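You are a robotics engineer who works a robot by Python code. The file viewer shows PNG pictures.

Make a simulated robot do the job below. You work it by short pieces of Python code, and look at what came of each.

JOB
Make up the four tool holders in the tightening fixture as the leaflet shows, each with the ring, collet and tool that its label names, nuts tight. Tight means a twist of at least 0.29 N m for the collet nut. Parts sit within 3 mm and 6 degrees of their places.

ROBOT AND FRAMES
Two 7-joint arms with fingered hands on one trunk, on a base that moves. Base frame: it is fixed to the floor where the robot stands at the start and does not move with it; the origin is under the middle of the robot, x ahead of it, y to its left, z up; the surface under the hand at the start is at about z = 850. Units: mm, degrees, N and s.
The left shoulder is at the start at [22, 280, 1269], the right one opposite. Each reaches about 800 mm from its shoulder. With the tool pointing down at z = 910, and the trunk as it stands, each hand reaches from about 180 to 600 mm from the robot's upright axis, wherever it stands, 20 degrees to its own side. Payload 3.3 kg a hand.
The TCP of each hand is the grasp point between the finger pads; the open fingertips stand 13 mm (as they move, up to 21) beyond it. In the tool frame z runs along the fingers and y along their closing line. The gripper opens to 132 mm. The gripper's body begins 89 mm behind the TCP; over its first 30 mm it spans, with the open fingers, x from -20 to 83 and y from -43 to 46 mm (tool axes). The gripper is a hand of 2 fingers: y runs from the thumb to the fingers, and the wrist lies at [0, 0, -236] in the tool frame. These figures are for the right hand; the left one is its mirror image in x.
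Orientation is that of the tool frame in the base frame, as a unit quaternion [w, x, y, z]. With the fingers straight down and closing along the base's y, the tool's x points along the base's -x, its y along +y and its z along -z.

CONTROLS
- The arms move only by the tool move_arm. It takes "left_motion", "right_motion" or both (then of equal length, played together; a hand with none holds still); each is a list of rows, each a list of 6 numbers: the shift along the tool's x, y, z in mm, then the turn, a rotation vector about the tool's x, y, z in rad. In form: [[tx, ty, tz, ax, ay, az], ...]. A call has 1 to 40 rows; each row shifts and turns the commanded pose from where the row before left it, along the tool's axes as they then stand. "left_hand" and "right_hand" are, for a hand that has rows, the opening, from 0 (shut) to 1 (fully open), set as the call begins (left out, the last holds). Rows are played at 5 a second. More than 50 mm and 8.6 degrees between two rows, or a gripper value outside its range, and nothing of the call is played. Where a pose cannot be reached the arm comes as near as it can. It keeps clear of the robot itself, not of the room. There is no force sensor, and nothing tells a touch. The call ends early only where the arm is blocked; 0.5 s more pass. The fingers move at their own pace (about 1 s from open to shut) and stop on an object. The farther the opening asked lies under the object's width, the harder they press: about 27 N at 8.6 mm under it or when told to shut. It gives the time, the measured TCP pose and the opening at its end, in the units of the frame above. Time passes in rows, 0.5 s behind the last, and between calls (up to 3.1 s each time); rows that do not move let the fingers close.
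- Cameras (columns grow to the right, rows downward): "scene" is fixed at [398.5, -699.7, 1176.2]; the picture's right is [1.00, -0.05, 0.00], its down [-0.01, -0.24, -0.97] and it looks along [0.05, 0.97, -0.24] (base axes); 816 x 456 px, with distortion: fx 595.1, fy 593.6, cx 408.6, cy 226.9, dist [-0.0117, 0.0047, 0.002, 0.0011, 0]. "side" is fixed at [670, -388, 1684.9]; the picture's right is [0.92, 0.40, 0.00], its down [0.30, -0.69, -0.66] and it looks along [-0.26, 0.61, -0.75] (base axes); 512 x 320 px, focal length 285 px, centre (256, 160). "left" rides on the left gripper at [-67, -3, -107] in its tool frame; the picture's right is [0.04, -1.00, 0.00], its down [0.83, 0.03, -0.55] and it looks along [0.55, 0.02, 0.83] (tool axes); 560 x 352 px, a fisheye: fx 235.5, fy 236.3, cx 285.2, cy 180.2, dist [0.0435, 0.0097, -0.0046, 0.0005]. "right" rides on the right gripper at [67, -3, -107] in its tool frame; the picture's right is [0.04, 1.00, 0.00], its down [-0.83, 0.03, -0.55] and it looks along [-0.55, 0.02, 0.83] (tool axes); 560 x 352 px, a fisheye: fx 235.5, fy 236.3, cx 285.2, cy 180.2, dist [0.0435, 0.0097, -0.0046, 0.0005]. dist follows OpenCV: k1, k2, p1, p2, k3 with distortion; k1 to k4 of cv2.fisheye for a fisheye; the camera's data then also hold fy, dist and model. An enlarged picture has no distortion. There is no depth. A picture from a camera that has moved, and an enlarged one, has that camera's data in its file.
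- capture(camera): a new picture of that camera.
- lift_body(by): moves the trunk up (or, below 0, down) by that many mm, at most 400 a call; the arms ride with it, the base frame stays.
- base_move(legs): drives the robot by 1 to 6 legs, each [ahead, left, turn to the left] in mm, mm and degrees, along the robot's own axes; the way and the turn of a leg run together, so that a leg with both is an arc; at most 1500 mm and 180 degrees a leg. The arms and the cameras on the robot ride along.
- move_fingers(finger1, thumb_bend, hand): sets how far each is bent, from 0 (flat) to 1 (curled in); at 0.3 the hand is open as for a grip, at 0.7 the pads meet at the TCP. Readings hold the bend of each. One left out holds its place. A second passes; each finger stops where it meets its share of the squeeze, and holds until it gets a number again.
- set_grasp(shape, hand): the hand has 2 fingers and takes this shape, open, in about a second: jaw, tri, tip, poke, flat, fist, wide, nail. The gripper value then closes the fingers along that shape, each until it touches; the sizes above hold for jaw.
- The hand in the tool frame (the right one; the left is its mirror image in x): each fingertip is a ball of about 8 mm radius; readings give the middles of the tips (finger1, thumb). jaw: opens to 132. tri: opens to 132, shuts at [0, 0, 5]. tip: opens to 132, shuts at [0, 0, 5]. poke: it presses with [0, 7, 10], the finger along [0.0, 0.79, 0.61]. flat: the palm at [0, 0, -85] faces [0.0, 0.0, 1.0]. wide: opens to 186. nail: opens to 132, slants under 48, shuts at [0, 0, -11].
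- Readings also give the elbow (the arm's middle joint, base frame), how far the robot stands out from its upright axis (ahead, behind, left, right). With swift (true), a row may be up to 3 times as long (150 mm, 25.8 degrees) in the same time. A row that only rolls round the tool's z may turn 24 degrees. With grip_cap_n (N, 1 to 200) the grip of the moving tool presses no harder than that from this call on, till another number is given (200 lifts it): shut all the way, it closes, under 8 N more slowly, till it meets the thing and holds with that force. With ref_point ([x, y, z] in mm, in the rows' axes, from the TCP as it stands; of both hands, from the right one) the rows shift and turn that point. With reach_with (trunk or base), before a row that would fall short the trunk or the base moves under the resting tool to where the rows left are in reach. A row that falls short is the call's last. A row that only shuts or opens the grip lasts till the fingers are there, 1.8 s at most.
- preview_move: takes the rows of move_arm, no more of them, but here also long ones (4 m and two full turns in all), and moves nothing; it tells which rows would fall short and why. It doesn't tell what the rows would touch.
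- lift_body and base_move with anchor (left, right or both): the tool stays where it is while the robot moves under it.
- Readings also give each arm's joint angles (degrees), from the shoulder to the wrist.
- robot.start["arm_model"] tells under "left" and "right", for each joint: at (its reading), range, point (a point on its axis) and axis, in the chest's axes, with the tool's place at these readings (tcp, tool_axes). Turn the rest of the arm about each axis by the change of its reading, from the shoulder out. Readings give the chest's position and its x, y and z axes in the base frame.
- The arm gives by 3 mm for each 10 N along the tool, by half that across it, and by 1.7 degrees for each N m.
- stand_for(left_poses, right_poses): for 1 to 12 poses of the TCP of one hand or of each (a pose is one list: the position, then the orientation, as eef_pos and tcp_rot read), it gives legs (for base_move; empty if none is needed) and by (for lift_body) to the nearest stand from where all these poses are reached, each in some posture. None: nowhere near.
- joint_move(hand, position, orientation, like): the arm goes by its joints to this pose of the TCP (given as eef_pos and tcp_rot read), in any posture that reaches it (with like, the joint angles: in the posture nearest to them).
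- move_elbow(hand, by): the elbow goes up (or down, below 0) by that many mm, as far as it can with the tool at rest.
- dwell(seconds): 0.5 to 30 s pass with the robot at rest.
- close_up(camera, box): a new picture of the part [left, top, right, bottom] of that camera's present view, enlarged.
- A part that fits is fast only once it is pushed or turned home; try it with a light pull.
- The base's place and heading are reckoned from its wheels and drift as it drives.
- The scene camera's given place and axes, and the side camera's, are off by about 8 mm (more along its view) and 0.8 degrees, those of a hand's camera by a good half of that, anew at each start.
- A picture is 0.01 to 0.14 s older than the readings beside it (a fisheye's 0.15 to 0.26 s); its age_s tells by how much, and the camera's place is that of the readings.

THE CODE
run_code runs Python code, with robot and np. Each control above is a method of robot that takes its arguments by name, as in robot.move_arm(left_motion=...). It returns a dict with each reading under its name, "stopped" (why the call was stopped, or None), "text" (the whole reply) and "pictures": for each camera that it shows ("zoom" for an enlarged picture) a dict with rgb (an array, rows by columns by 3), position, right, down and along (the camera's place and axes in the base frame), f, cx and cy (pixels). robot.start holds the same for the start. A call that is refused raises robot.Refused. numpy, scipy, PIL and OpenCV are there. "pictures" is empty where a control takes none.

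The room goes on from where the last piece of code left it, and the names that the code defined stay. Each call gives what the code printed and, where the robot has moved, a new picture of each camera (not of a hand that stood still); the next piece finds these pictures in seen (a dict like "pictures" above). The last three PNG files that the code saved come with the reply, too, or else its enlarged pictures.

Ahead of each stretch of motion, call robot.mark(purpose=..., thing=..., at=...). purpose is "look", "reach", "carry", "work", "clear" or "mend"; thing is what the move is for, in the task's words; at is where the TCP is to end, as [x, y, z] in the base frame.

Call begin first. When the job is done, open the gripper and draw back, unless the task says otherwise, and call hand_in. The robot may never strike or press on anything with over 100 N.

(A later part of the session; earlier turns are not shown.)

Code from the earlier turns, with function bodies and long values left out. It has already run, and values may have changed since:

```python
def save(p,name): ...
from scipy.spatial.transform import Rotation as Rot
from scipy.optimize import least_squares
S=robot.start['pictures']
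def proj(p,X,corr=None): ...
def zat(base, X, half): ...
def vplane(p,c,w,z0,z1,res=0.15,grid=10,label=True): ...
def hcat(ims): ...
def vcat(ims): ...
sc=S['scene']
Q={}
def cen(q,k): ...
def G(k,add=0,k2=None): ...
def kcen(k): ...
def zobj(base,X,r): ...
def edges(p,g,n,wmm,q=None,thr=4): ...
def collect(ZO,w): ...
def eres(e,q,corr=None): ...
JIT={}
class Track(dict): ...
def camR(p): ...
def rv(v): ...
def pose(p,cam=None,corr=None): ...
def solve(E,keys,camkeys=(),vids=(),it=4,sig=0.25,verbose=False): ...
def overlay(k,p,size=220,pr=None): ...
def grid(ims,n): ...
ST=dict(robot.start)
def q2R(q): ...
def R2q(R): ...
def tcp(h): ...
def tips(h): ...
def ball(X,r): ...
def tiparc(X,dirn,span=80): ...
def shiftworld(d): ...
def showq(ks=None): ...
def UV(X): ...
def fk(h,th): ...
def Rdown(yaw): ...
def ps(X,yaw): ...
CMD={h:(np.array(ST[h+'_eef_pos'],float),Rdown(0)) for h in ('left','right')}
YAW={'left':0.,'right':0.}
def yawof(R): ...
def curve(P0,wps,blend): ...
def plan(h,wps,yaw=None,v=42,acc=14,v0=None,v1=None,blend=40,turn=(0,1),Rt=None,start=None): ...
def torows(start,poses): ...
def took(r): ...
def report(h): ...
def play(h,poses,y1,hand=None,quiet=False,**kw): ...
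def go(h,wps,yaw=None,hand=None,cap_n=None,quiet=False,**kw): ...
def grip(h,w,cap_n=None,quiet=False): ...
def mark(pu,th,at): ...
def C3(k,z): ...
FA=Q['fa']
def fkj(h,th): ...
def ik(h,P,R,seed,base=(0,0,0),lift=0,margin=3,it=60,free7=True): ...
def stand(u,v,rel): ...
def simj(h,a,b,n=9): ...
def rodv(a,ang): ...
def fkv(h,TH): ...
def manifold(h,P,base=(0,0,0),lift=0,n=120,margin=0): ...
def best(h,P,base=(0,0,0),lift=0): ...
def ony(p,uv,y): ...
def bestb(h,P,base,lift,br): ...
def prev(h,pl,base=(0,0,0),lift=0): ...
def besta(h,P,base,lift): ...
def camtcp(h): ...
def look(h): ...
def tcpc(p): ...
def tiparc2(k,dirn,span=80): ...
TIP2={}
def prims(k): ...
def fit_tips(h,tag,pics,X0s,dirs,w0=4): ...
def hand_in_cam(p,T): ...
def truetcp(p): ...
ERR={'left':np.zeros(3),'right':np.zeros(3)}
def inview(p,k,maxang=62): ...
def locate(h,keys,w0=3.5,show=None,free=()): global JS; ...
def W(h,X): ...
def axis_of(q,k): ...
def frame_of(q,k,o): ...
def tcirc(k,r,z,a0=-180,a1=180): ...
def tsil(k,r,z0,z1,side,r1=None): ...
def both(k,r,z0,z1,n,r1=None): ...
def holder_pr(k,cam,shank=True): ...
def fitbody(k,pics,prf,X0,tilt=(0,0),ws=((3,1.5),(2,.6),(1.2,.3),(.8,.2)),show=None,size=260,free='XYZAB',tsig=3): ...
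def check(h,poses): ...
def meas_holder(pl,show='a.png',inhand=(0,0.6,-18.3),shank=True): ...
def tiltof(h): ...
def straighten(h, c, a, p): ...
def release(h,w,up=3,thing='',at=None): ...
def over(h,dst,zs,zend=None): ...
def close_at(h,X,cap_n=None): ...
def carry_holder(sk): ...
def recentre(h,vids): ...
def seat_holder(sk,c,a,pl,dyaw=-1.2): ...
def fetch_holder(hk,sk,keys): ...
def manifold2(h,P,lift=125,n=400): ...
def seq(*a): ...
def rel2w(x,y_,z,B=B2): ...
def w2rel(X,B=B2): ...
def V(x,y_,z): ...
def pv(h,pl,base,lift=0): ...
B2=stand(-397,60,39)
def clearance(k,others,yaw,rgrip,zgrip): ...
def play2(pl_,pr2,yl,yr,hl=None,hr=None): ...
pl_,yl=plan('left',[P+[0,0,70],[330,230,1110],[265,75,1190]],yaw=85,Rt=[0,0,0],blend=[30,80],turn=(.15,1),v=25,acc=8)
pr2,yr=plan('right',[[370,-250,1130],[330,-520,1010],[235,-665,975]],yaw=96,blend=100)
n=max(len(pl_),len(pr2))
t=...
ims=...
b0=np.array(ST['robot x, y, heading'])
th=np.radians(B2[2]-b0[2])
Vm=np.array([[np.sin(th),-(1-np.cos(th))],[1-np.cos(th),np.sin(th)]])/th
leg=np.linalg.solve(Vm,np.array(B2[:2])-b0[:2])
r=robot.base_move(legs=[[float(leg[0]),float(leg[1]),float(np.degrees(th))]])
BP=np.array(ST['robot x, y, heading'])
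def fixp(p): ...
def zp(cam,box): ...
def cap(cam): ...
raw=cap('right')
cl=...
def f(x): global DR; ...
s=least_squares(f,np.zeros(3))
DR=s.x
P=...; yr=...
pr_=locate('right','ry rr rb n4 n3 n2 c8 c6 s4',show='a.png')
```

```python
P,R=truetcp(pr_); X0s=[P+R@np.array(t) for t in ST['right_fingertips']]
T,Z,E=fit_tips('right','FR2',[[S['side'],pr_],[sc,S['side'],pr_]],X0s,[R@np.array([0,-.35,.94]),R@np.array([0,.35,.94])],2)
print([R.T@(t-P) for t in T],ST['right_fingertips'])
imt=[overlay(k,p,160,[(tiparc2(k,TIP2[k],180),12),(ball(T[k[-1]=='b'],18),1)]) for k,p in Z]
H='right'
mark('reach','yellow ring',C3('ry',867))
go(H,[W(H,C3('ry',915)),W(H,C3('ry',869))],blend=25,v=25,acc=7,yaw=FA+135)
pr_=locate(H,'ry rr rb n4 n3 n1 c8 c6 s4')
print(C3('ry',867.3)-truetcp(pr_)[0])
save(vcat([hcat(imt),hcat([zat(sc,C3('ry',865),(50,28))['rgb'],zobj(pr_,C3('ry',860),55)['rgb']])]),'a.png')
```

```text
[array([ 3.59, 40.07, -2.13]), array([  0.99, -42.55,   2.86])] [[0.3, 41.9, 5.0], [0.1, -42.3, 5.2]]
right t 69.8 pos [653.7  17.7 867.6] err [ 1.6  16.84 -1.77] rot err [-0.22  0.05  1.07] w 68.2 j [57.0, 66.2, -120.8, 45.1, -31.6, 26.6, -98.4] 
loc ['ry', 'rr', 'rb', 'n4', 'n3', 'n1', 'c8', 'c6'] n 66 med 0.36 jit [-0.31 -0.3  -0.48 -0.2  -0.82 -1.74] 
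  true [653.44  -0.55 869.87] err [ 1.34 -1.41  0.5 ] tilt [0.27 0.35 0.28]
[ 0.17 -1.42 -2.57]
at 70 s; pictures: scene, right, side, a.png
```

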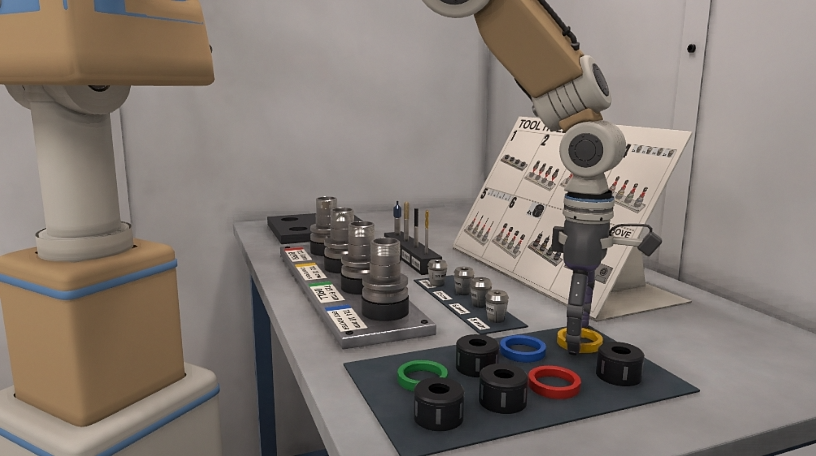

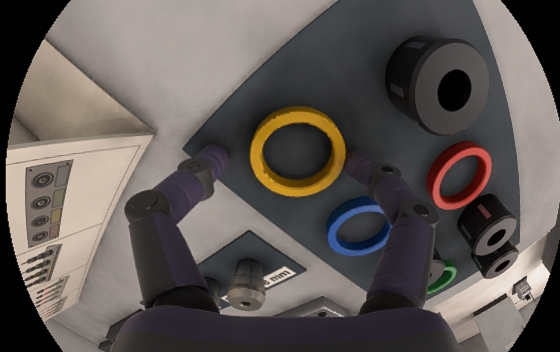

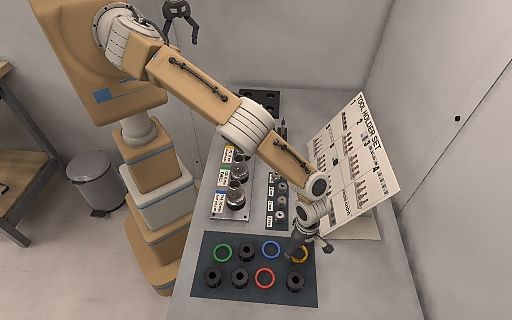

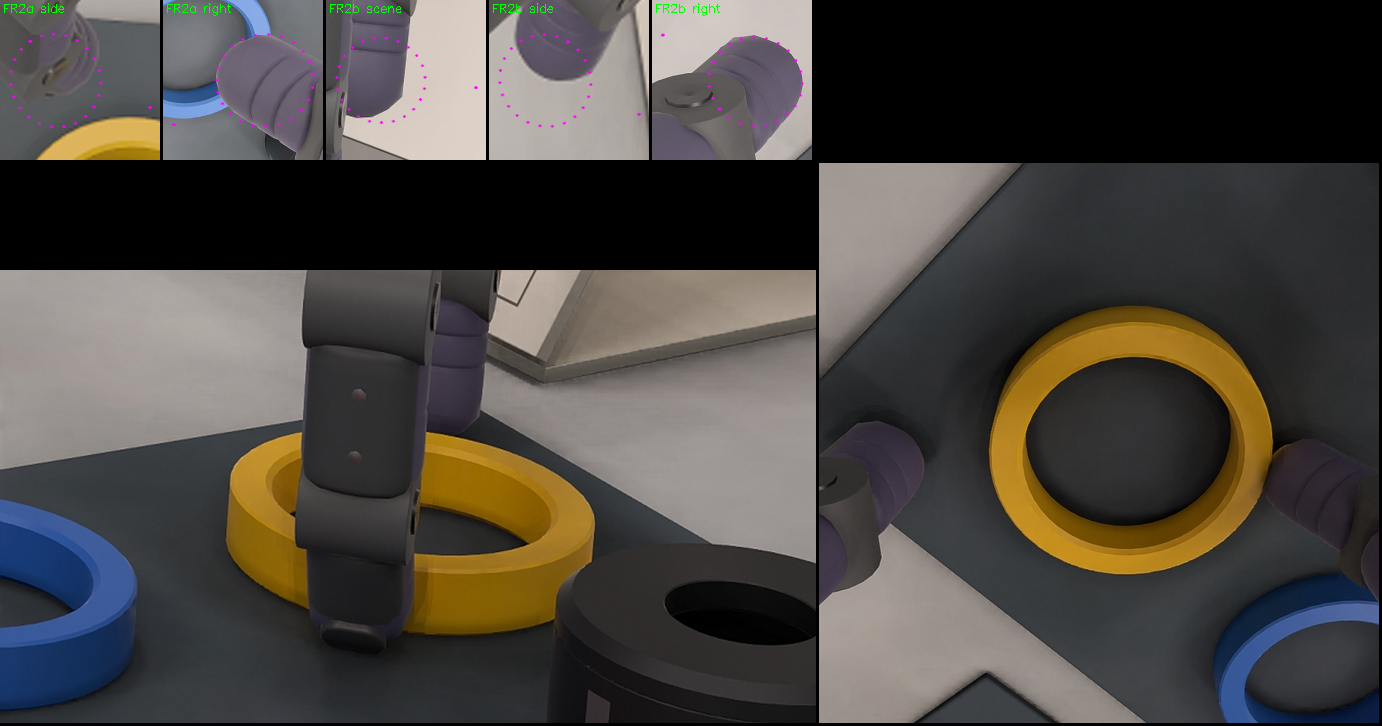

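```python
DRold=DR.copy(); DR=np.zeros(3); raw=cap('right'); print(raw['age_s'])
cl={('rr',864):(462,175),('rb',864):(359,229),('n4',885):(454,88),('c8',893):(245,297),('n3',885):(495,238)}
s=least_squares(f,np.zeros(3)); DR=s.x; print(DR,s.fun)
JIT.pop(pr_['vid'])
pr_=locate('right','rr rb n4 n3 n2 c8',show='b.png')
print(Q['ryx'],Q['ryy'])
Zr=[('ry',zobj(sc,*kcen('ry'))),('ry',zobj(S['side'],*kcen('ry'))),('ry',zobj(pr_,*kcen('ry')))]
for w,sg in ((4,2),(2,.6),(1,.25)): E=collect(Zr,w); solve(E,['ryx','ryy'],sig=sg,verbose=True)
print(Q['ryx'],Q['ryy'])
P,R=truetcp(pr_); X0s=[P+R@np.array(t) for t in ST['right_fingertips']]
save(hcat([overlay(k,p,250) for k,p in Zr]+[overlay('t',zobj(sc,X0s[0],30),250,[(ball(X0s[0],8.5),12),(ball(X0s[0],20),1)]),overlay('t',zobj(pr_,X0s[0],30),250,[(ball(X0s[0],8.5),12),(ball(X0s[0],20),1)])]),'a.png')
```

```text
0.202
[ -2.29 -15.74   0.12] [ 1.11  3.71  2.28  1.91  0.3  -2.69 -3.7   4.94  0.9  -1.15]
loc ['rr', 'rb', 'n4', 'n3', 'n2', 'c8'] n 174 med 0.1 jit [-0.04 -0.18  0.55 -1.34 -3.   -1.89] 
  true [655.22   7.48 868.47] err [ 3.12  6.62 -0.9 ] tilt [-0.46  0.37  0.7 ]
653.6078156333984 -1.9676156470551924
n 74 median 0.168
n 68 median 0.157
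n 68 median 0.154
654.8871455524134 0.524434409154637
at 70 s; pictures: b.png, a.png
```

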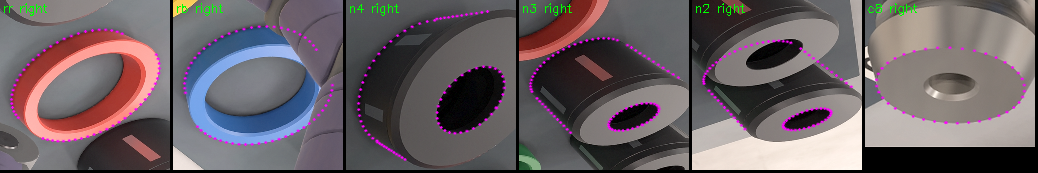

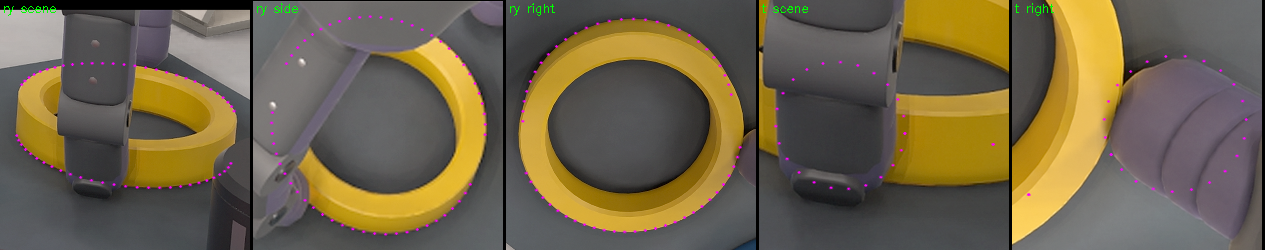

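```python
def absorb(p):
    global DR
    o,R=pose(p); D0=DR.copy(); j0=JIT[p['vid']].copy(); JIT[p['vid']]=np.zeros(6)
    DR=np.zeros(3); raw=cap(p['cam']); raw['vid']=p['vid']
    def g(x):
        global DR; DR=x; o2,R2=pose(fixp(dict(raw))); return np.r_[(o2-o)[:2],100*Rot.from_matrix(R2@R.T).as_rotvec(degrees=True)[2]]
    DR=least_squares(g,D0).x; print('DR',DR)
Pt,Rt=truetcp(pr_); dy=Rot.from_matrix(Rt@CMD[H][1].T).as_rotvec(degrees=True)[2]
CMD[H]=(CMD[H][0]+ERR[H]*[1,1,0],rv([0,0,dy])@CMD[H][1]); YAW[H]+=dy; ERR[H]=ERR[H]*[0,0,1]
absorb(pr_)
def go(h,wps,yaw=None,hand=None,cap_n=None,quiet=False,settle=1,chk=False,**kw):
    poses,y1=plan(h,wps,yaw,**kw); poses=poses+[poses[-1]]*settle
    if chk: assert check(h,poses)
    return play(h,poses,y1,hand,quiet,**({'grip_cap_n':cap_n} if cap_n else {}))
def report(h):
    P,R=tcp(h); Rz=rv([0,0,DR[2]]); c=np.array([BP[0],BP[1],0.]); P=c+Rz@(P-c)+[DR[0],DR[1],0]; R=Rz@R; Pc,Rc=CMD[h]
    print(h,'t',ST['time_s'],'err',P-Pc,'rot',Rot.from_matrix(R@Rc.T).as_rotvec(degrees=True),'w',ST[h+'_width'],'j',np.round(ST[h+'_joint angles']),ST['stopped'] or '')
go(H,[W(H,C3('ry',868.3))],v=5,acc=4)
pr_=locate(H,'rr rb n4 n3 n2 c8')
def refit(k,p,cs=('scene','side'),w0=3):
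    Zr=[(k,zobj(S[c],*kcen(k))) for c in cs]+[(k,zobj(p,*kcen(k)))]
    for w,sg in ((w0,1.5),(2,.6),(1,.25)): E=collect(Zr,w); solve(E,[k+'x',k+'y'],sig=sg)
    return Zr
Zr=refit('ry',pr_); P,R=truetcp(pr_); print(cen(Q,'ry'),R.T@(C3('ry',867.5)-P))
X0s=[P+R@np.array(t) for t in ST['right_fingertips']]
save(hcat([overlay(k,p,250) for k,p in Zr]+[overlay('t',zobj(sc,X0s[0],30),250,[(ball(X0s[0],8.5),12),(ball(X0s[0],20),1)]),overlay('t',zobj(pr_,X0s[0],30),250,[(ball(X0s[0],8.5),12),(ball(X0s[0],20),1)])]),'a.png')
```

```text
DR [ 3.26 -8.54 -0.44]
right t 70.5 err [ 0.48 -3.86 -2.4 ] rot [-0.36 -0.03 -0.07] w 68.2 j [  56.   67. -121.   45.  -31.   27.  -99.] 
loc ['rr', 'rb', 'n4', 'n3', 'n2', 'c8'] n 178 med 0.09 jit [-0.03  0.13  0.05 -2.14  0.54  0.62] 
  true [654.7    2.46 867.66] err [-0.19  1.93 -1.54] tilt [-0.46  0.3   0.02]
[655.04   0.72] [1.06 1.42 0.17]
at 71 s; pictures: scene, right, side, a.png
```

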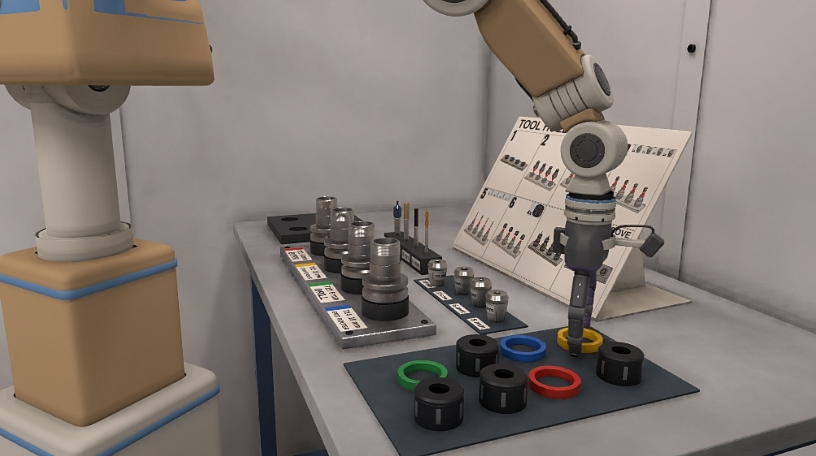

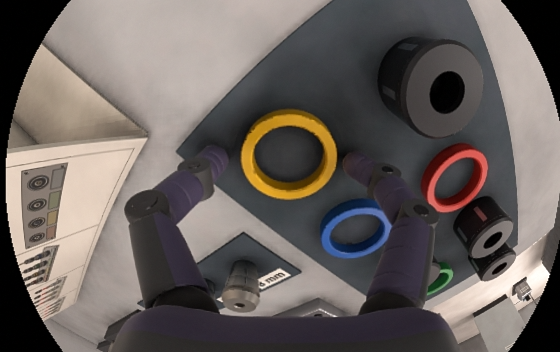

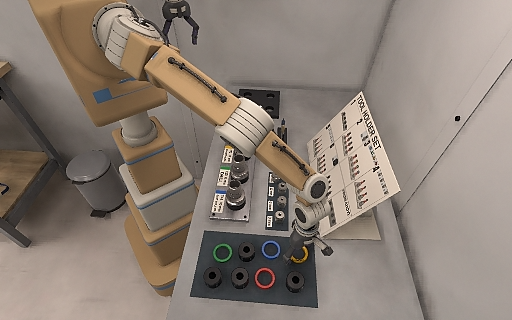

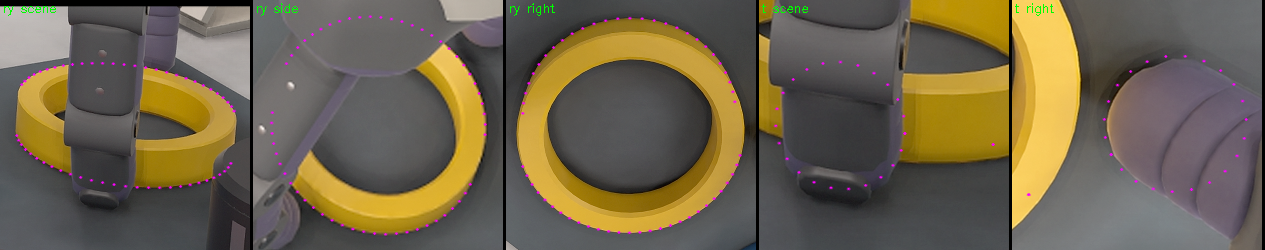

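```python
def close_at(h,X,cap_n=None,w=0.0,tol=0.7):
    P,R=CMD[h]; Pn=W(h,X)
    if np.linalg.norm(Pn-P)>tol: play(h,[(Pn,R)],YAW[h],quiet=True)
    grip(h,w,cap_n)
HT={k:np.array([Q['H'+k+'X'],Q['H'+k+'Y']]) for k in('s1','s2','s3','s4')}
def HC(k,z): return np.r_[HT[k],z]
def ring_pr(k,cam):
    if cam in('left','right'): return [(tcirc(k,27.8,0.2,-55,55),14),(tcirc(k,27.8,10.9,125,235),14),(tcirc(k,21.6,0.4,130,230),10),(tcirc(k,21.6,10.2,-50,50),10)]
    return [(tcirc(k,27.8,0.2,-85,85),20),(tcirc(k,27.8,10.9,95,265),20)]+both(k,28,2,9,3)
def meas_ring(p,inhand=(0,0,14.5),show='a.png',side=True):
    Pt,Rt=truetcp(p); X0=Pt+Rt@np.array(inhand); pics=[zobj(sc,X0,45),zobj(p,X0,48)]+([zobj(S['side'],X0,45)] if side else [])
    c,a,ims=fitbody('R',pics,ring_pr,X0,size=330,tsig=5); print('in hand',Rt.T@(c-Pt),Rt.T@a); save(hcat(ims),show); return c,a
close_at(H,C3('ry',867.6))
mark('carry','yellow ring',HC('s2',928))
P=CMD[H][0]; e=HC('s2',990)
go(H,[P+[0,0,55],np.r_[(P+(e-P)*.5)[:2],998],e+[0,0,6]+(P-e)*[.08,.08,0],e],blend=[35,80,15],v=38,acc=8,v0=4,chk=True)
pr_=locate(H,'s1 s2 s3 s4 L1 L2 L3 L4 t12 t10 t8 t6 c10',show='b.png')
c,a=meas_ring(pr_,side=False); print(HT['s2'])
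```

```text
right t 72.4 err [ 0.03 -3.32 -1.74] rot [-0.36 -0.03 -0.07] w 48.2 j [  56.   67. -121.   45.  -31.   27.  -99.] 
right t 76.7 err [ 1.59 -4.04 -1.1 ] rot [-0.37  0.44 -0.07] w 48.2 j [  85.   38. -109.  118.  -72.  -13.  -18.] 
loc ['s1', 's2', 's3', 'L1', 'L2', 'L3', 'L4', 't12', 't10', 't8'] n 193 med 0.06 jit [ 0.03  0.08  0.01 -1.93 -0.73  0.57] 
  true [334.29 293.51 989.39] err [-0.8   1.07 -0.61] tilt [-0.49  0.59  0.04]
R [333.39 293.24 974.75] slope% [ 0.65 -0.17] sd [0.06 0.09 0.08 0.34 0.34] med {'scene': 0.38, 'right': 0.13}
in hand [-0.61  0.45 14.65] [ 0.    0.01 -1.  ]
[335.09 292.44]
at 77 s; pictures: scene, right, side, b.png, a.png
```

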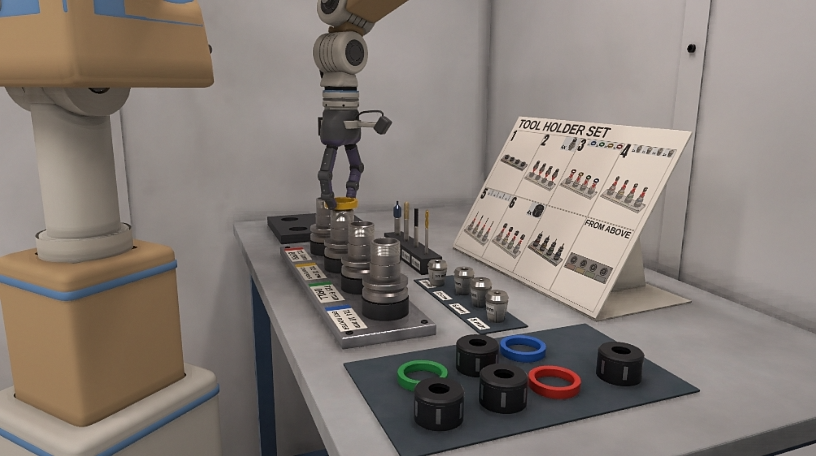

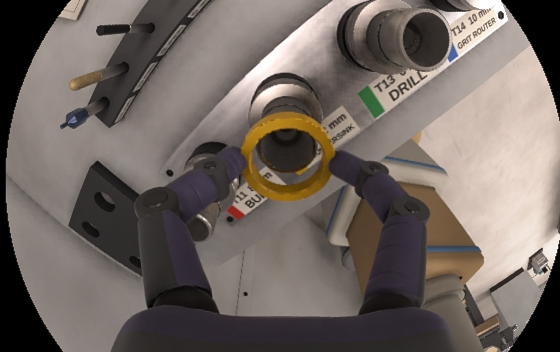

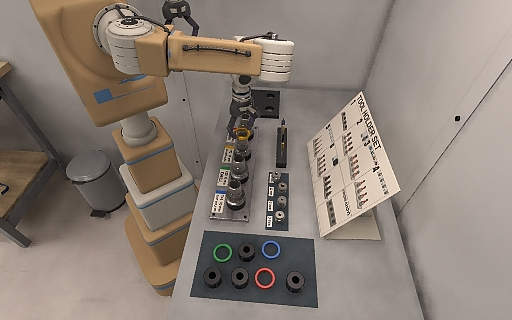

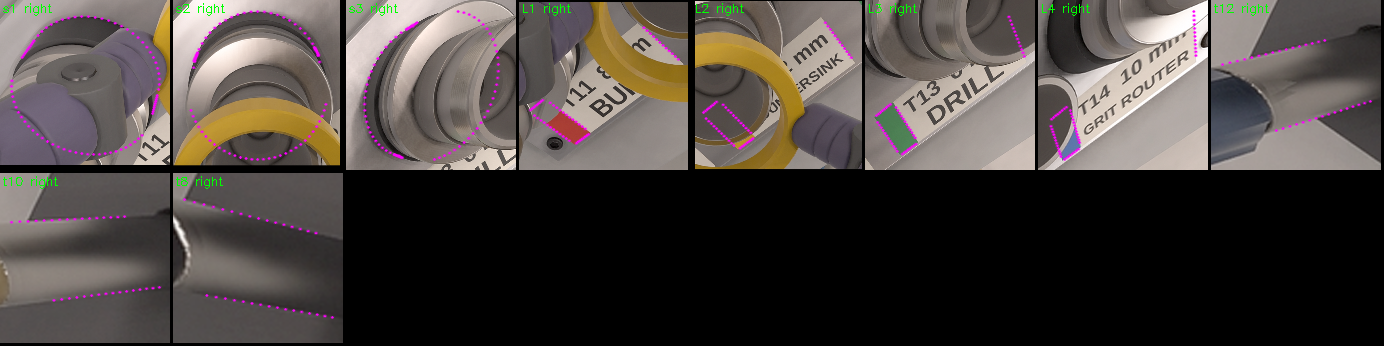

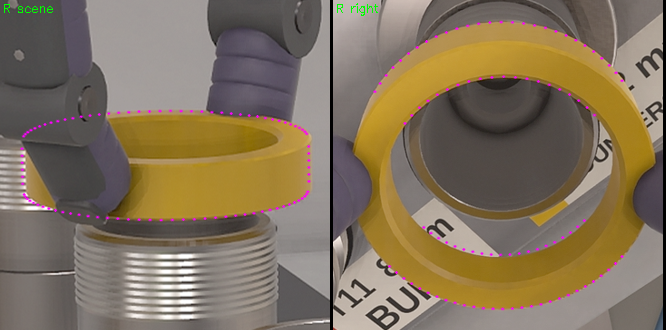

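```python
def aim(h,p,c,a,target,gain=1.0):
    w=gain*np.degrees(np.cross(a,[0,0,1.])); Pt,_=truetcp(p); c2=Pt+rv(w)@(c-Pt); return w,np.array(target)-c2
w,d=aim(H,pr_,c,a,HC('s2',943)); print(w,d); P=CMD[H][0]
go(H,[P+[d[0],d[1],-3],P+d],Rt=tiltof(H)+w,turn=(0,.12),v=8,acc=2.5,blend=2)
FIXK='s1 s2 s3 s4 L1 L2 L3 L4 t12 t10 t8 t6 c10 c12 c6 c8'
pr_=locate(H,FIXK); c,a=meas_ring(pr_,side=False); print(HT['s2'])
```

```text
[-0.1  -0.37  0.  ] [  1.61  -0.78 -31.75]
right t 78.4 err [-0.03 -4.56 -2.15] rot [-0.35  0.47 -0.07] w 48.2 j [  80.   37. -111.  113.  -68.  -17.  -22.] 
loc ['s1', 's2', 's3', 'L1', 'L2', 'L3', 'L4', 't12', 't10', 't8'] n 169 med 0.08 jit [-0.    0.18 -0.03 -1.74 -0.67 -0.85] 
  true [336.73 291.96 957.81] err [ 0.03  0.3  -0.44] tilt [-0.56  0.65  0.1 ]
R [335.76 291.55 942.65] slope% [1.83 0.09] sd [0.06 0.1  0.07 0.43 0.3 ] med {'scene': 0.17, 'right': 0.14}
in hand [-0.71  0.6  15.17] [ 0.02  0.   -1.  ]
[335.09 292.44]
at 78 s; pictures: scene, right, side, a.png
```

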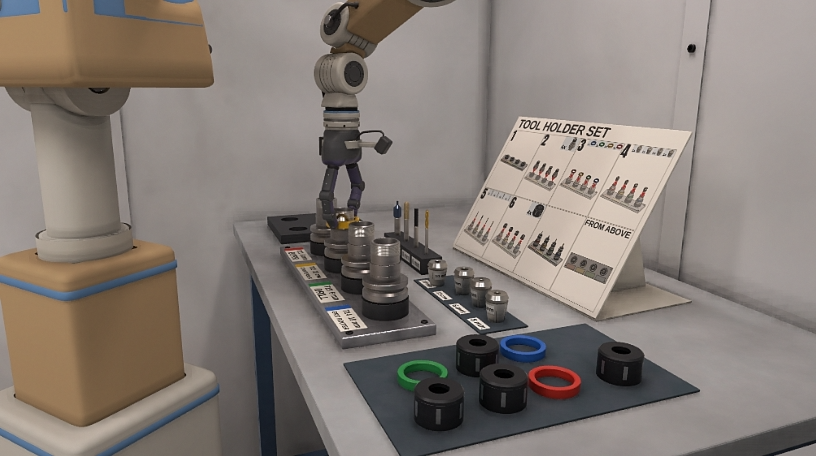

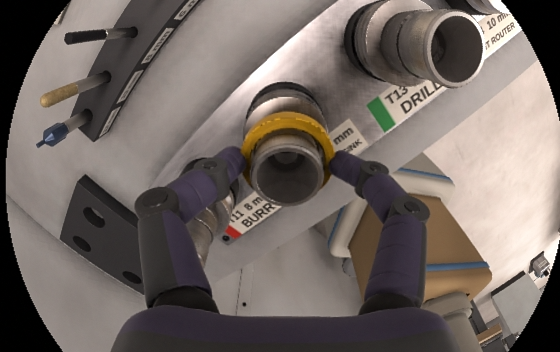

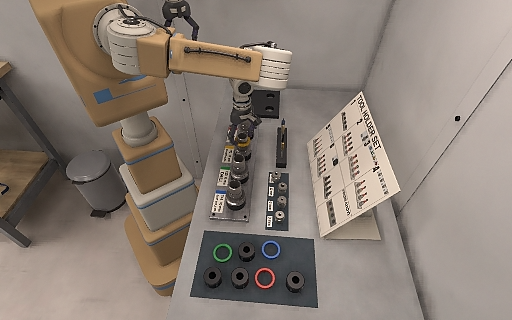

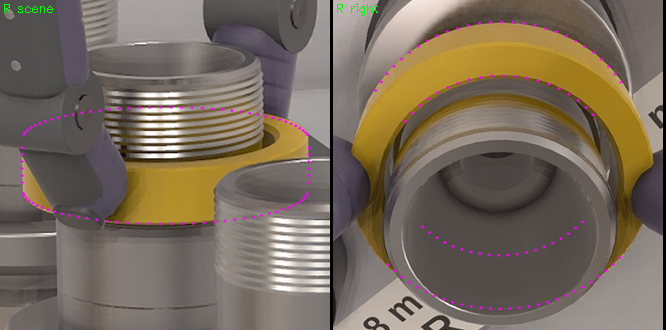

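```python
w,d=aim(H,pr_,c,a,HC('s2',914.4),0.5); print(w,d); P=CMD[H][0]
go(H,[P+[d[0],d[1],-1.5],P+d+[-.4,.4,-4]],Rt=tiltof(H)+w,turn=(0,.08),v=6,acc=2,v0=1.5,blend=1)
pr_=locate(H,FIXK); c,a=meas_ring(pr_,side=False); print(HT['s2'])
```

```text
[ 0.02 -0.52  0.  ] [ -0.8    0.88 -28.24]
right t 80.3 err [ 1.08 -4.94  2.59] rot [-0.67  0.24  0.03] w 48.8 j [  77.   34. -113.  107.  -64.  -20.  -26.] 
loc ['s1', 's2', 's3', 'L1', 'L2', 'L3', 'L4', 't12', 't10', 't8'] n 165 med 0.09 jit [ 0.04  0.02  0.01 -0.7  -0.21  0.16] 
  true [335.28 292.93 928.99] err [-0.21 -0.02  2.98] tilt [-0.66  0.35  0.11]
R [334.6  292.5  916.05] slope% [ 3.22 -5.22] sd [0.07 0.12 0.09 0.49 0.42] med {'scene': 0.28, 'right': 0.09}
in hand [-0.62  0.58 12.94] [ 0.07  0.04 -1.  ]
[335.09 292.44]
at 80 s; pictures: scene, right, side, a.png
```

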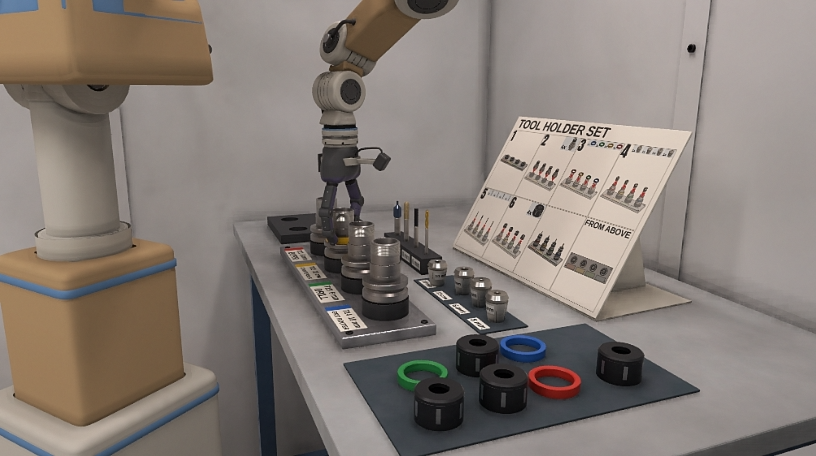

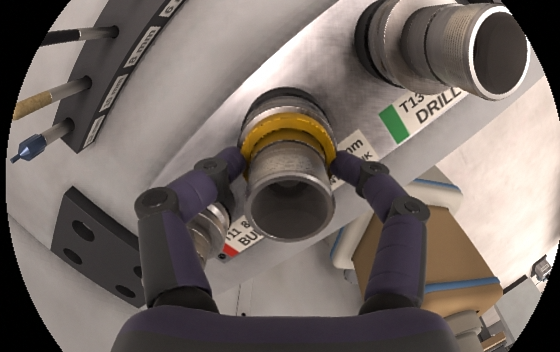

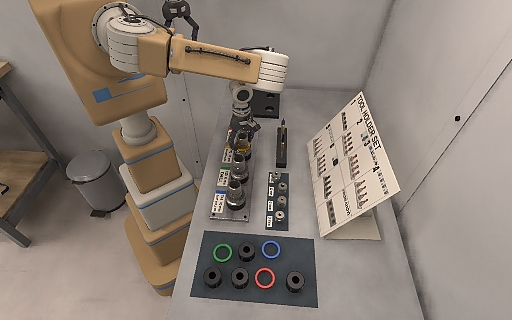

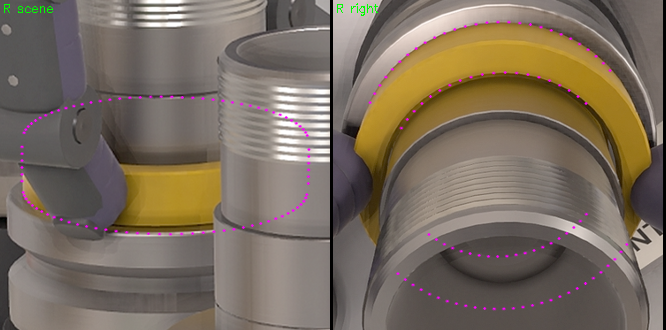

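```python
def seatview(k,z0=895,z1=945,w=90,res=0.1):
    c=HT[k]; p=zat(sc,[c[0],c[1],(z0+z1)/2],(40,23)); im=vplane(p,c,w,z0,z1,res,10); return im
def ring_seat_pr(k,cam):
    if cam in('left','right'): return [(tcirc(k,27.8,0.2,-55,55),14),(tcirc(k,27.7,11,-55,55),14),(tcirc(k,21.6,10.2,-50,50),0)][:2]
    return [(tcirc(k,27.8,0.2,-60,15),14),(tcirc(k,27.7,11,-60,15),14)]
c,a,ims=fitbody('R',[zobj(sc,HC('s2',920),45),zobj(pr_,HC('s2',920),45)],ring_seat_pr,HC('s2',915),free='Z',size=300,ws=((2.5,1),(1.2,.3)))
save(hcat([seatview('s2')]+ims[1:]),'a.png')
X0=HC('s2',969); c,a,ims=fitbody('H',[zobj(sc,X0-[0,0,45],62),zobj(pr_,X0-[0,0,25],55)],lambda k,cam:[(tcirc(k,16.4,0),24),(tcirc(k,31.4,-54.6,-60,0),14)],X0)
```

```text
R [335.09 292.44 915.11] slope% [0. 0.] sd [0.12] med {'scene': 0.64, 'right': 0.3}
H [335.14 292.36 968.83] slope% [ 1.72 -0.73] sd [0.11 0.1  0.08 0.4  0.39] med {'scene': 0.28, 'right': 0.19}
at 80 s; pictures: a.png
```

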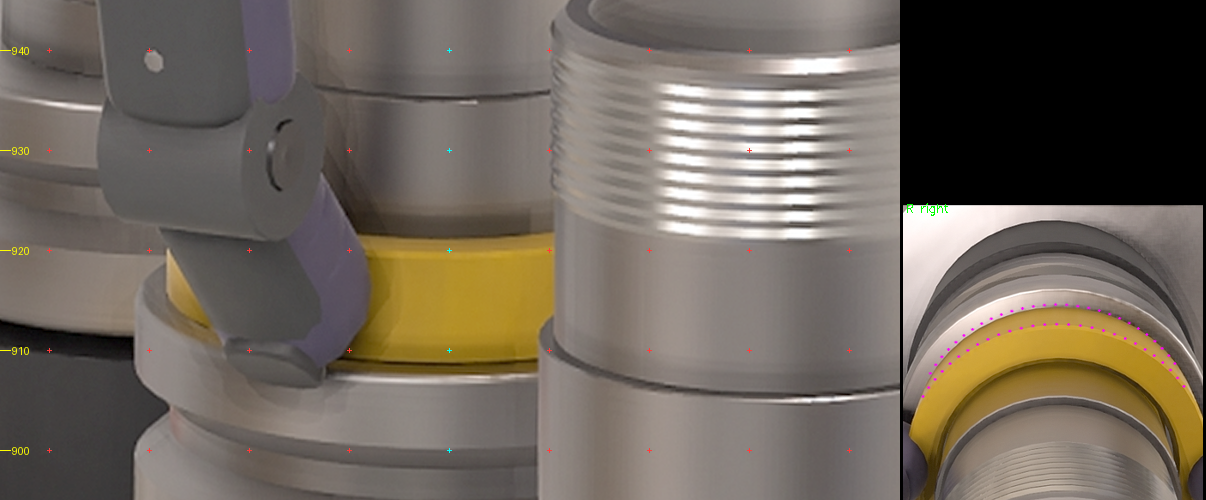

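```python
def release(h,w,up=3,thing='',at=None,n=2):
    mark('clear',thing,at if at is not None else CMD[h][0]+[0,0,up])
    P,R=CMD[h]; play(h,[(P+[0,0,up*(i+1)/n],R) for i in range(n)],YAW[h],w,quiet=True)
TILT0=np.array([0.45,-0.45,0])
MATK='ry rr rb rg n1 n2 n3 n4 c8 c6 s4 L4'.split()
def reach_ring(k,name,ytab,zc=998):
    dst=C3(k,868.6)-[0.3,0.5,-1.0]; P=CMD[H][0]
    mark('reach',name,C3(k,868))
    go(H,[np.r_[P[:2],zc],np.r_[(P+(dst-P)*.6)[:2],zc],np.r_[dst[:2],935],dst],yaw=FA+ytab,Rt=TILT0,blend=[22,90,35],turn=(.15,.8),v1=2.5,acc=11,chk=True)
    p=locate(H,' '.join(x for x in MATK if x!=k),w0=4.5); Zr=refit(k,p); P,R=truetcp(p); print(cen(Q,k),'off',R.T@(C3(k,868)-P))
    save(hcat([overlay(k_,p_,200) for k_,p_ in Zr]),'a.png'); return p
MATK.remove('ry')
release(H,0.53,4,'yellow ring')
pr_=reach_ring('rr','red ring',150)
```

```text
right t 85.4 err [ 1.98 -6.02  0.9 ] rot [-0.24  0.2  -0.09] w 70.2 j [  58.   84. -137.   68.  -12.   19. -110.] 
loc ['rb', 'rg', 'n1', 'n2', 'n3', 'n4', 'c8', 'c6'] n 212 med 0.09 jit [-0.04  0.19  0.02 -1.13 -0.12 -0.38] 
  true [ 589.59 -109.61  870.32] err [-0.34 -0.67  0.72] tilt [-0.46  0.34 -0.05]
[ 590.18 -108.35] off [ 0.32 -1.35  2.32]
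at 85 s; pictures: scene, right, side, a.png
```

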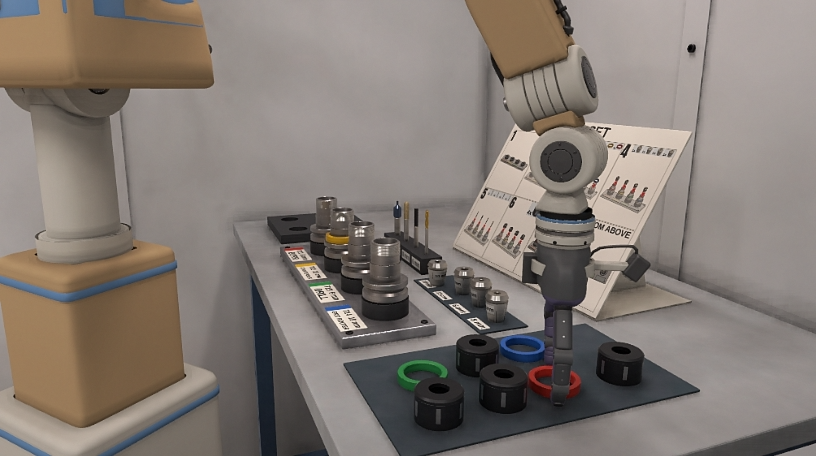

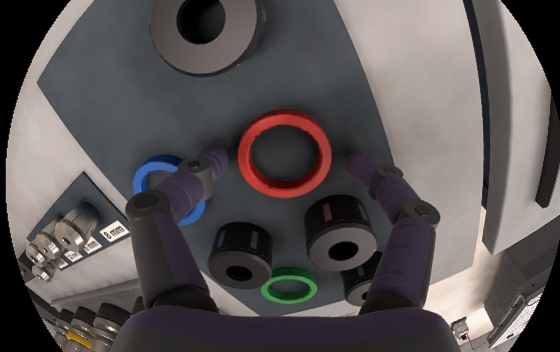

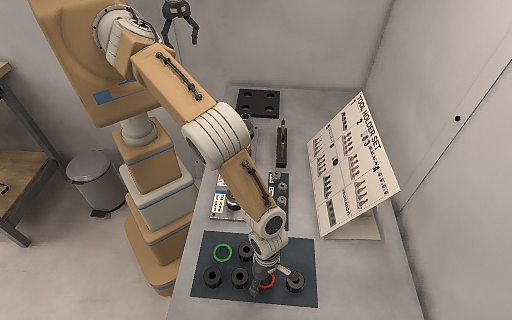

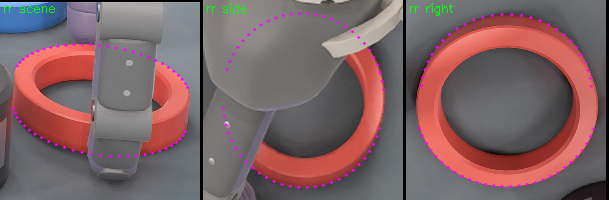

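```python
def carry_ring(k,name,sk,bows=(30,70,110),**kw):
    close_at(H,C3(k,868)); mark('carry',name,HC(sk,929))
    P=CMD[H][0]; e=HC(sk,989.5)+[1.2,-.8,0]; dn=(e-P)*[1,1,0]; L=np.linalg.norm(dn); dn/=L; nb=np.array([dn[1],-dn[0],0])
    for bow in bows:
        wps=[P+[0,0,55],np.r_[(P+dn*min(L*.5,L-110)+nb*bow)[:2],998],np.r_[(e-dn*30)[:2],996],e]
        poses,y1=plan(H,wps,blend=[35,80,15],v=38,acc=8,v0=4,**kw)
        if check(H,poses+[(e-[0,0,66],poses[-1][1])][:0]): break
    else: raise RuntimeError('no path')
    play(H,poses+[poses[-1]],y1)
    p=locate(H,FIXK); c,a=meas_ring(p,side=False); print(HT[sk]); return p,c,a
MATK.remove('rr')
pr_,c,a=carry_ring('rr','red ring','s1')
```

```text
right t 87.4 err [-0.59 -4.76 -0.38] rot [-0.24  0.2  -0.09] w 50.1 j [  58.   84. -137.   68.  -11.   18. -110.] 
right t 92.2 err [ 0.44 -2.08 -2.1 ] rot [-0.36  0.21 -0.09] w 49.1 j [  85.   18. -107.   93.  -72.   -6.  -36.] 
loc ['s1', 's2', 's3', 'L1', 'L2', 'L3'] n 125 med 0.09 jit [ 0.16  0.17 -0.04 -1.83 -0.99  0.5 ] 
  true [300.37 397.96 987.95] err [-0.38  1.8  -1.55] tilt [-0.48  0.21 -0.07]
R [303.17 395.86 973.63] slope% [ 0.15 -1.37] sd [0.05 0.08 0.05 0.28 0.27] med {'scene': 0.08, 'right': 0.09}
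in hand [ 3.1   1.51 14.33] [ 0.01  0.01 -1.  ]
[299.55 396.96]
at 92 s; pictures: scene, right, side, a.png
```

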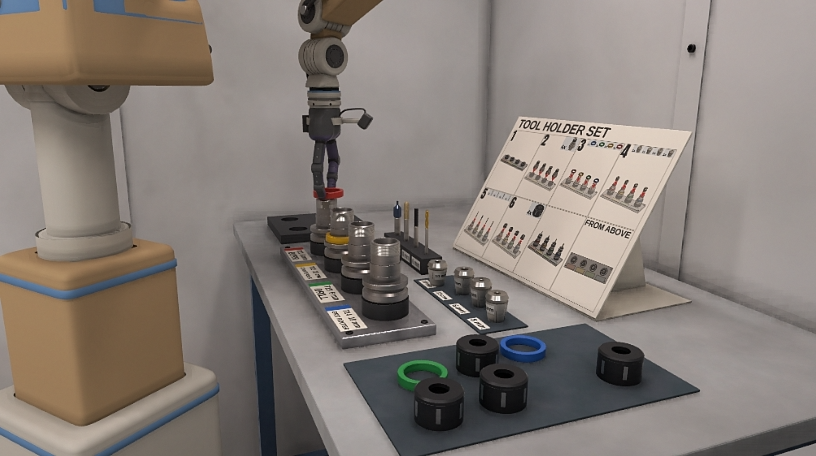

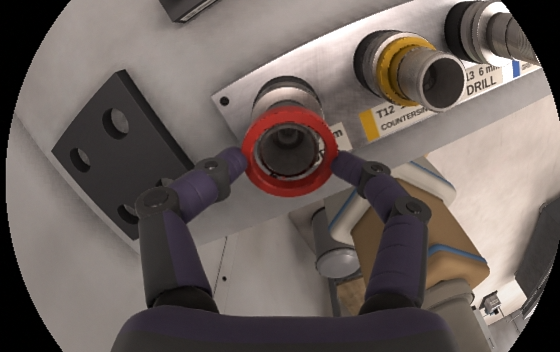

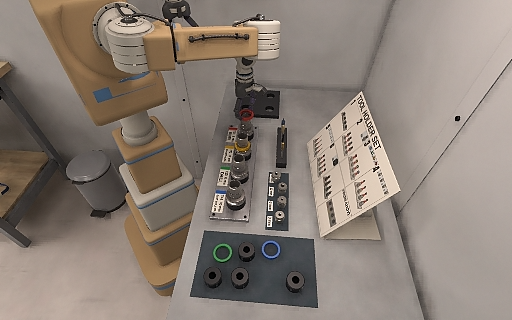

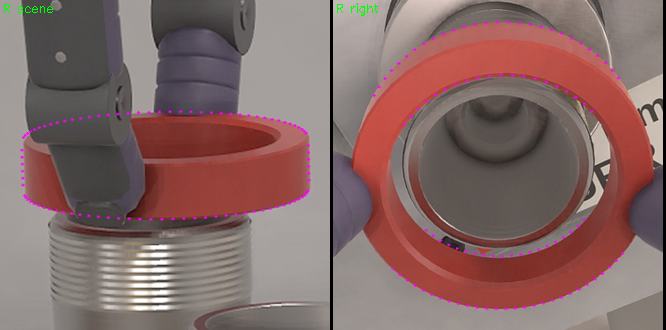

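```python
def seat_ring(sk,p,c,a):
    w,d=aim(H,p,c,a,HC(sk,916),0.6); print(w,d); P=CMD[H][0]; lat=np.linalg.norm(d[:2])
    poses,y1=plan(H,[P+[d[0],d[1],-1.5]],Rt=tiltof(H)+w,v=3,acc=3)
    p2,y1=plan(H,[P+d+[-.4,.4,-5]],v=8,acc=2.5,v0=2,start=poses[-1]); 
    play(H,poses+p2+[p2[-1]],YAW[H])
    p=locate(H,FIXK); Pt,_=truetcp(p)
    c,a,ims=fitbody('R',[zobj(sc,HC(sk,920),45),zobj(p,HC(sk,920),45)],ring_seat_pr,HC(sk,916),free='Z',size=300,ws=((2.5,1),(1.2,.3)))
    save(hcat([seatview(sk,res=.14)]+ims[1:]),'a.png'); return p
pr_=seat_ring('s1',pr_,c,a)
```

```text
[-0.47 -0.05  0.  ] [ -3.64   1.22 -57.65]
right t 94.8 err [-0.24 -5.36  2.55] rot [-0.34  0.31 -0.09] w 49.5 j [  79.   14. -113.   84.  -64.   -8.  -40.] 
loc ['s1', 's2', 'L1', 'L2', 'L3'] n 108 med 0.07 jit [-0.07  0.23  0.11 -3.07 -2.63  0.14] 
  true [295.67 398.45 928.9 ] err [-1.04  0.68  2.05] tilt [-0.6   0.42 -0.06]
R [299.55 396.96 916.41] slope% [0. 0.] sd [0.14] med {'scene': 0.65, 'right': 0.37}
at 95 s; pictures: scene, right, side, a.png
```

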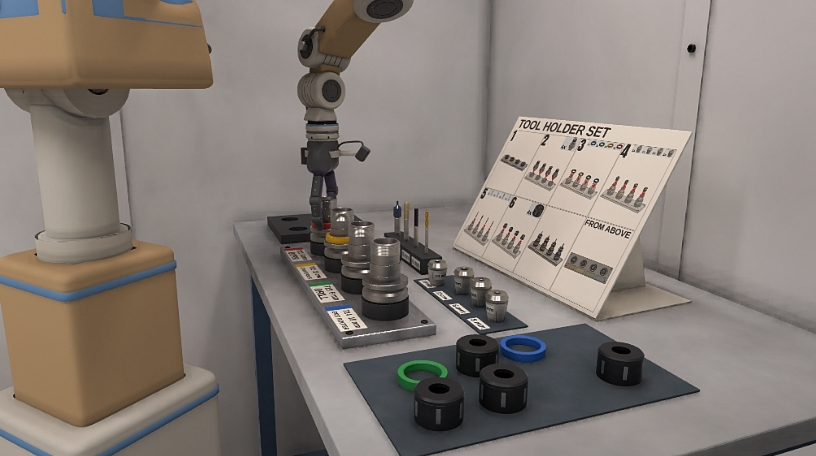

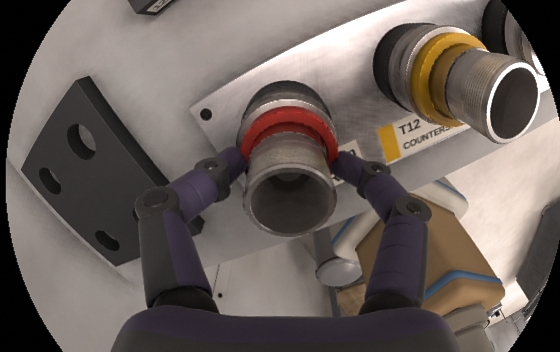

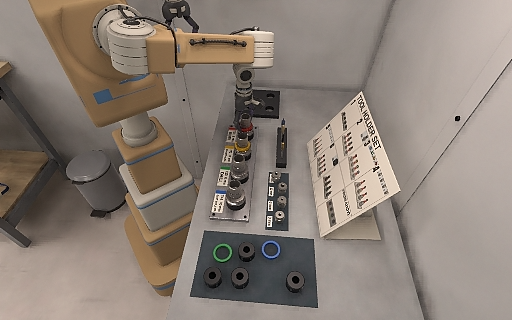

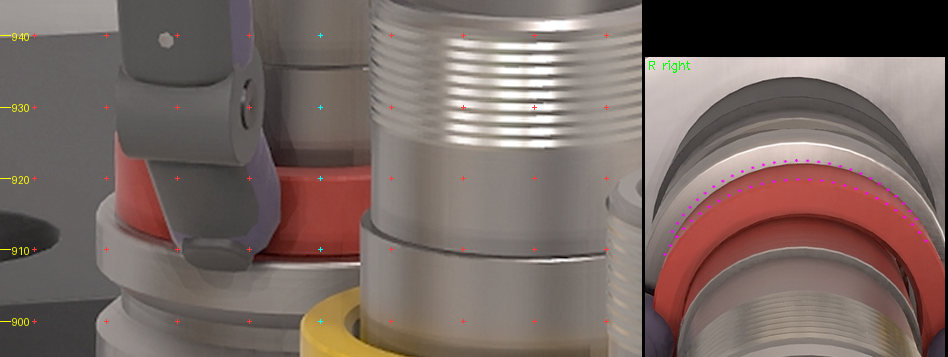

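```python
def reach_ring(k,name,ytab,zc=998,bows=(0,50,100,150)):
    dst=C3(k,868.6)-[0.0,0.0,0.3]; P=CMD[H][0]; dn=(dst-P)*[1,1,0]; L=np.linalg.norm(dn); dn/=L; nb=np.array([-dn[1],dn[0],0])
    mark('reach',name,C3(k,868))
    for bow in bows:
        poses,y1=plan(H,[np.r_[P[:2],zc],np.r_[(P+dn*L*.65+nb*bow)[:2],zc],np.r_[dst[:2],935],dst],yaw=FA+ytab,Rt=TILT0,blend=[22,90,35],turn=(.15,.8),v1=2.5,acc=11)
        if check(H,poses): break
    else: raise RuntimeError('no path')
    play(H,poses+[poses[-1]],y1)
    p=locate(H,' '.join(x for x in MATK if x!=k),w0=4.5); Zr=refit(k,p); P,R=truetcp(p); print(cen(Q,k),'off',R.T@(C3(k,868)-P))
    save(hcat([overlay(k_,p_,200) for k_,p_ in Zr]),'a.png'); return p
release(H,0.53,4,'red ring')
pr_=reach_ring('rg','green ring',135,bows=(60,100,150))
```

```text
right t 100.1 err [-0.04 -5.17  1.3 ] rot [-0.53  0.11  0.16] w 70.1 j [  65.   94. -148.  103.   -6.  -12.  -98.] 
loc ['rb', 'n1', 'n2', 'c8', 's4', 'L4'] n 138 med 0.16 jit [ 0.05  0.32  0.03 -1.28 -0.32  0.73] 
  true [445.1  -91.03 869.65] err [-1.1  -1.15  1.35] tilt [-0.58  0.26  0.09]
[446.13 -89.88] off [ 0.41 -1.48  1.65]
at 100 s; pictures: scene, right, side, a.png
```

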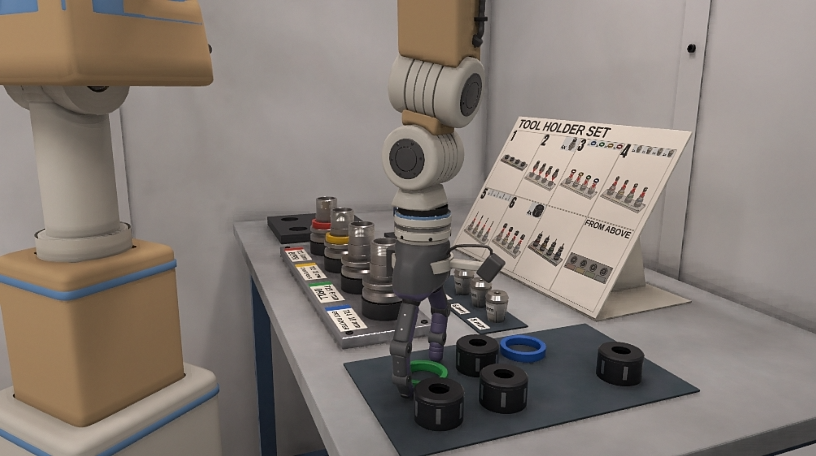

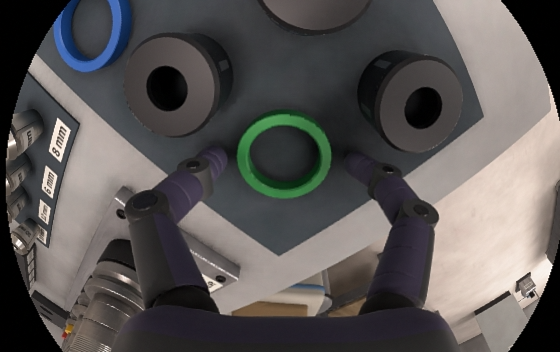

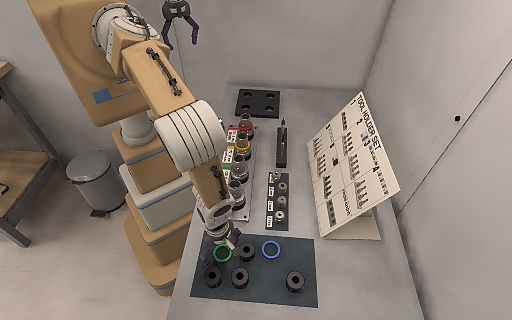

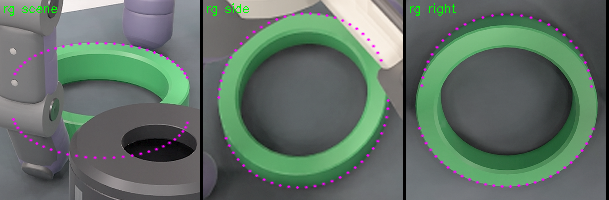

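```python
OBST={k:(HT[k],21,969.) for k in HT}
OBST.update({k+'f':(HT[k],32,928.) for k in HT})
for k,top in (('t12',950),('t10',958),('t8',954),('t6',962)): OBST[k]=(cen(Q,k),8,top)
for k in ('c8','c6','c12','c10'): OBST[k]=(cen(Q,k),17,893)
for k in ('n1','n2','n3','n4'): OBST[k]=(cen(Q,k),25,885)
def pathclear(start,poses,parts,skip=()):
    # parts: (radius, depth below the TCP); returns the least clearance to the standing things
    Ps=np.array([start]+[p[0] for p in poses]); Ps=np.vstack([np.linspace(a,b,6) for a,b in zip(Ps[:-1],Ps[1:])]); worst=(1e9,None)
    for k,(c,r,top) in OBST.items():
        if k in skip: continue
        for rr,dep in parts:
            dh=np.linalg.norm(Ps[:,:2]-c,axis=1)-r-rr; dv=Ps[:,2]-dep-top; m=np.maximum(dh,dv).min()
            if m<worst[0]: worst=(round(float(m),1),k)
    return worst
def carry_ring(k,name,sk,bows=(30,70,110),**kw):
    close_at(H,C3(k,868),tol=1.0); mark('carry',name,HC(sk,929))
    P=CMD[H][0]; e=HC(sk,990.5)+[0.8,-1.2,0]; dn=(e-P)*[1,1,0]; L=np.linalg.norm(dn); dn/=L; nb=np.array([dn[1],-dn[0],0])
    for bow in bows:
        m=np.r_[(P+dn*L*.45+nb*bow)[:2],1000]; d2=(e-m)*[1,1,0]; d2/=np.linalg.norm(d2)
        poses,y1=plan(H,[P+[0,0,60],m,np.r_[(e-d2*25)[:2],998],e],blend=[30,70,15],v=38,acc=8,v0=4,**kw)
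        cl_=pathclear(P,poses,[(45,15)],skip=(sk,'n1','n2','n3','n4')); print(bow,cl_)
        if cl_[0]>8 and check(H,poses): break
    else: raise RuntimeError('no path')
    play(H,poses+[poses[-1]],y1)
    p=locate(H,FIXK); c,a=meas_ring(p,side=False); print(HT[sk]); return p,c,a
MATK.remove('rg')
pr_,c,a=carry_ring('rg','green ring','s3',bows=(110,140,170))
```

```text
right t 102.2 err [ 0.75 -4.23  1.05] rot [-0.53  0.11  0.16] w 49.3 j [  64.   93. -148.  102.   -6.  -12.  -97.] 
110 (13.8, 's4')
right t 105.6 err [-0.3  -4.41 -1.  ] rot [-0.45  0.45  0.05] w 48.7 j [  78.   62. -105.  133.  -75.  -22.  -26.] 
loc ['s1', 's2', 's3', 's4', 'L1', 'L2', 'L3', 'L4', 't12', 't10', 't8', 't6', 'c10'] n 223 med 0.06 jit [ 0.11  0.14  0.06 -0.36 -0.09 -0.51] 
  true [371.32 186.78 990.49] err [-0.26 -0.07 -0.01] tilt [-0.52  0.41  0.13]
R [369.35 184.78 976.05] slope% [0.38 0.31] sd [0.06 0.09 0.07 0.31 0.31] med {'scene': 0.3, 'right': 0.16}
in hand [-0.9   2.64 14.44] [ 0. -0. -1.]
[370.77 188.05]
at 106 s; pictures: scene, right, side, a.png
```

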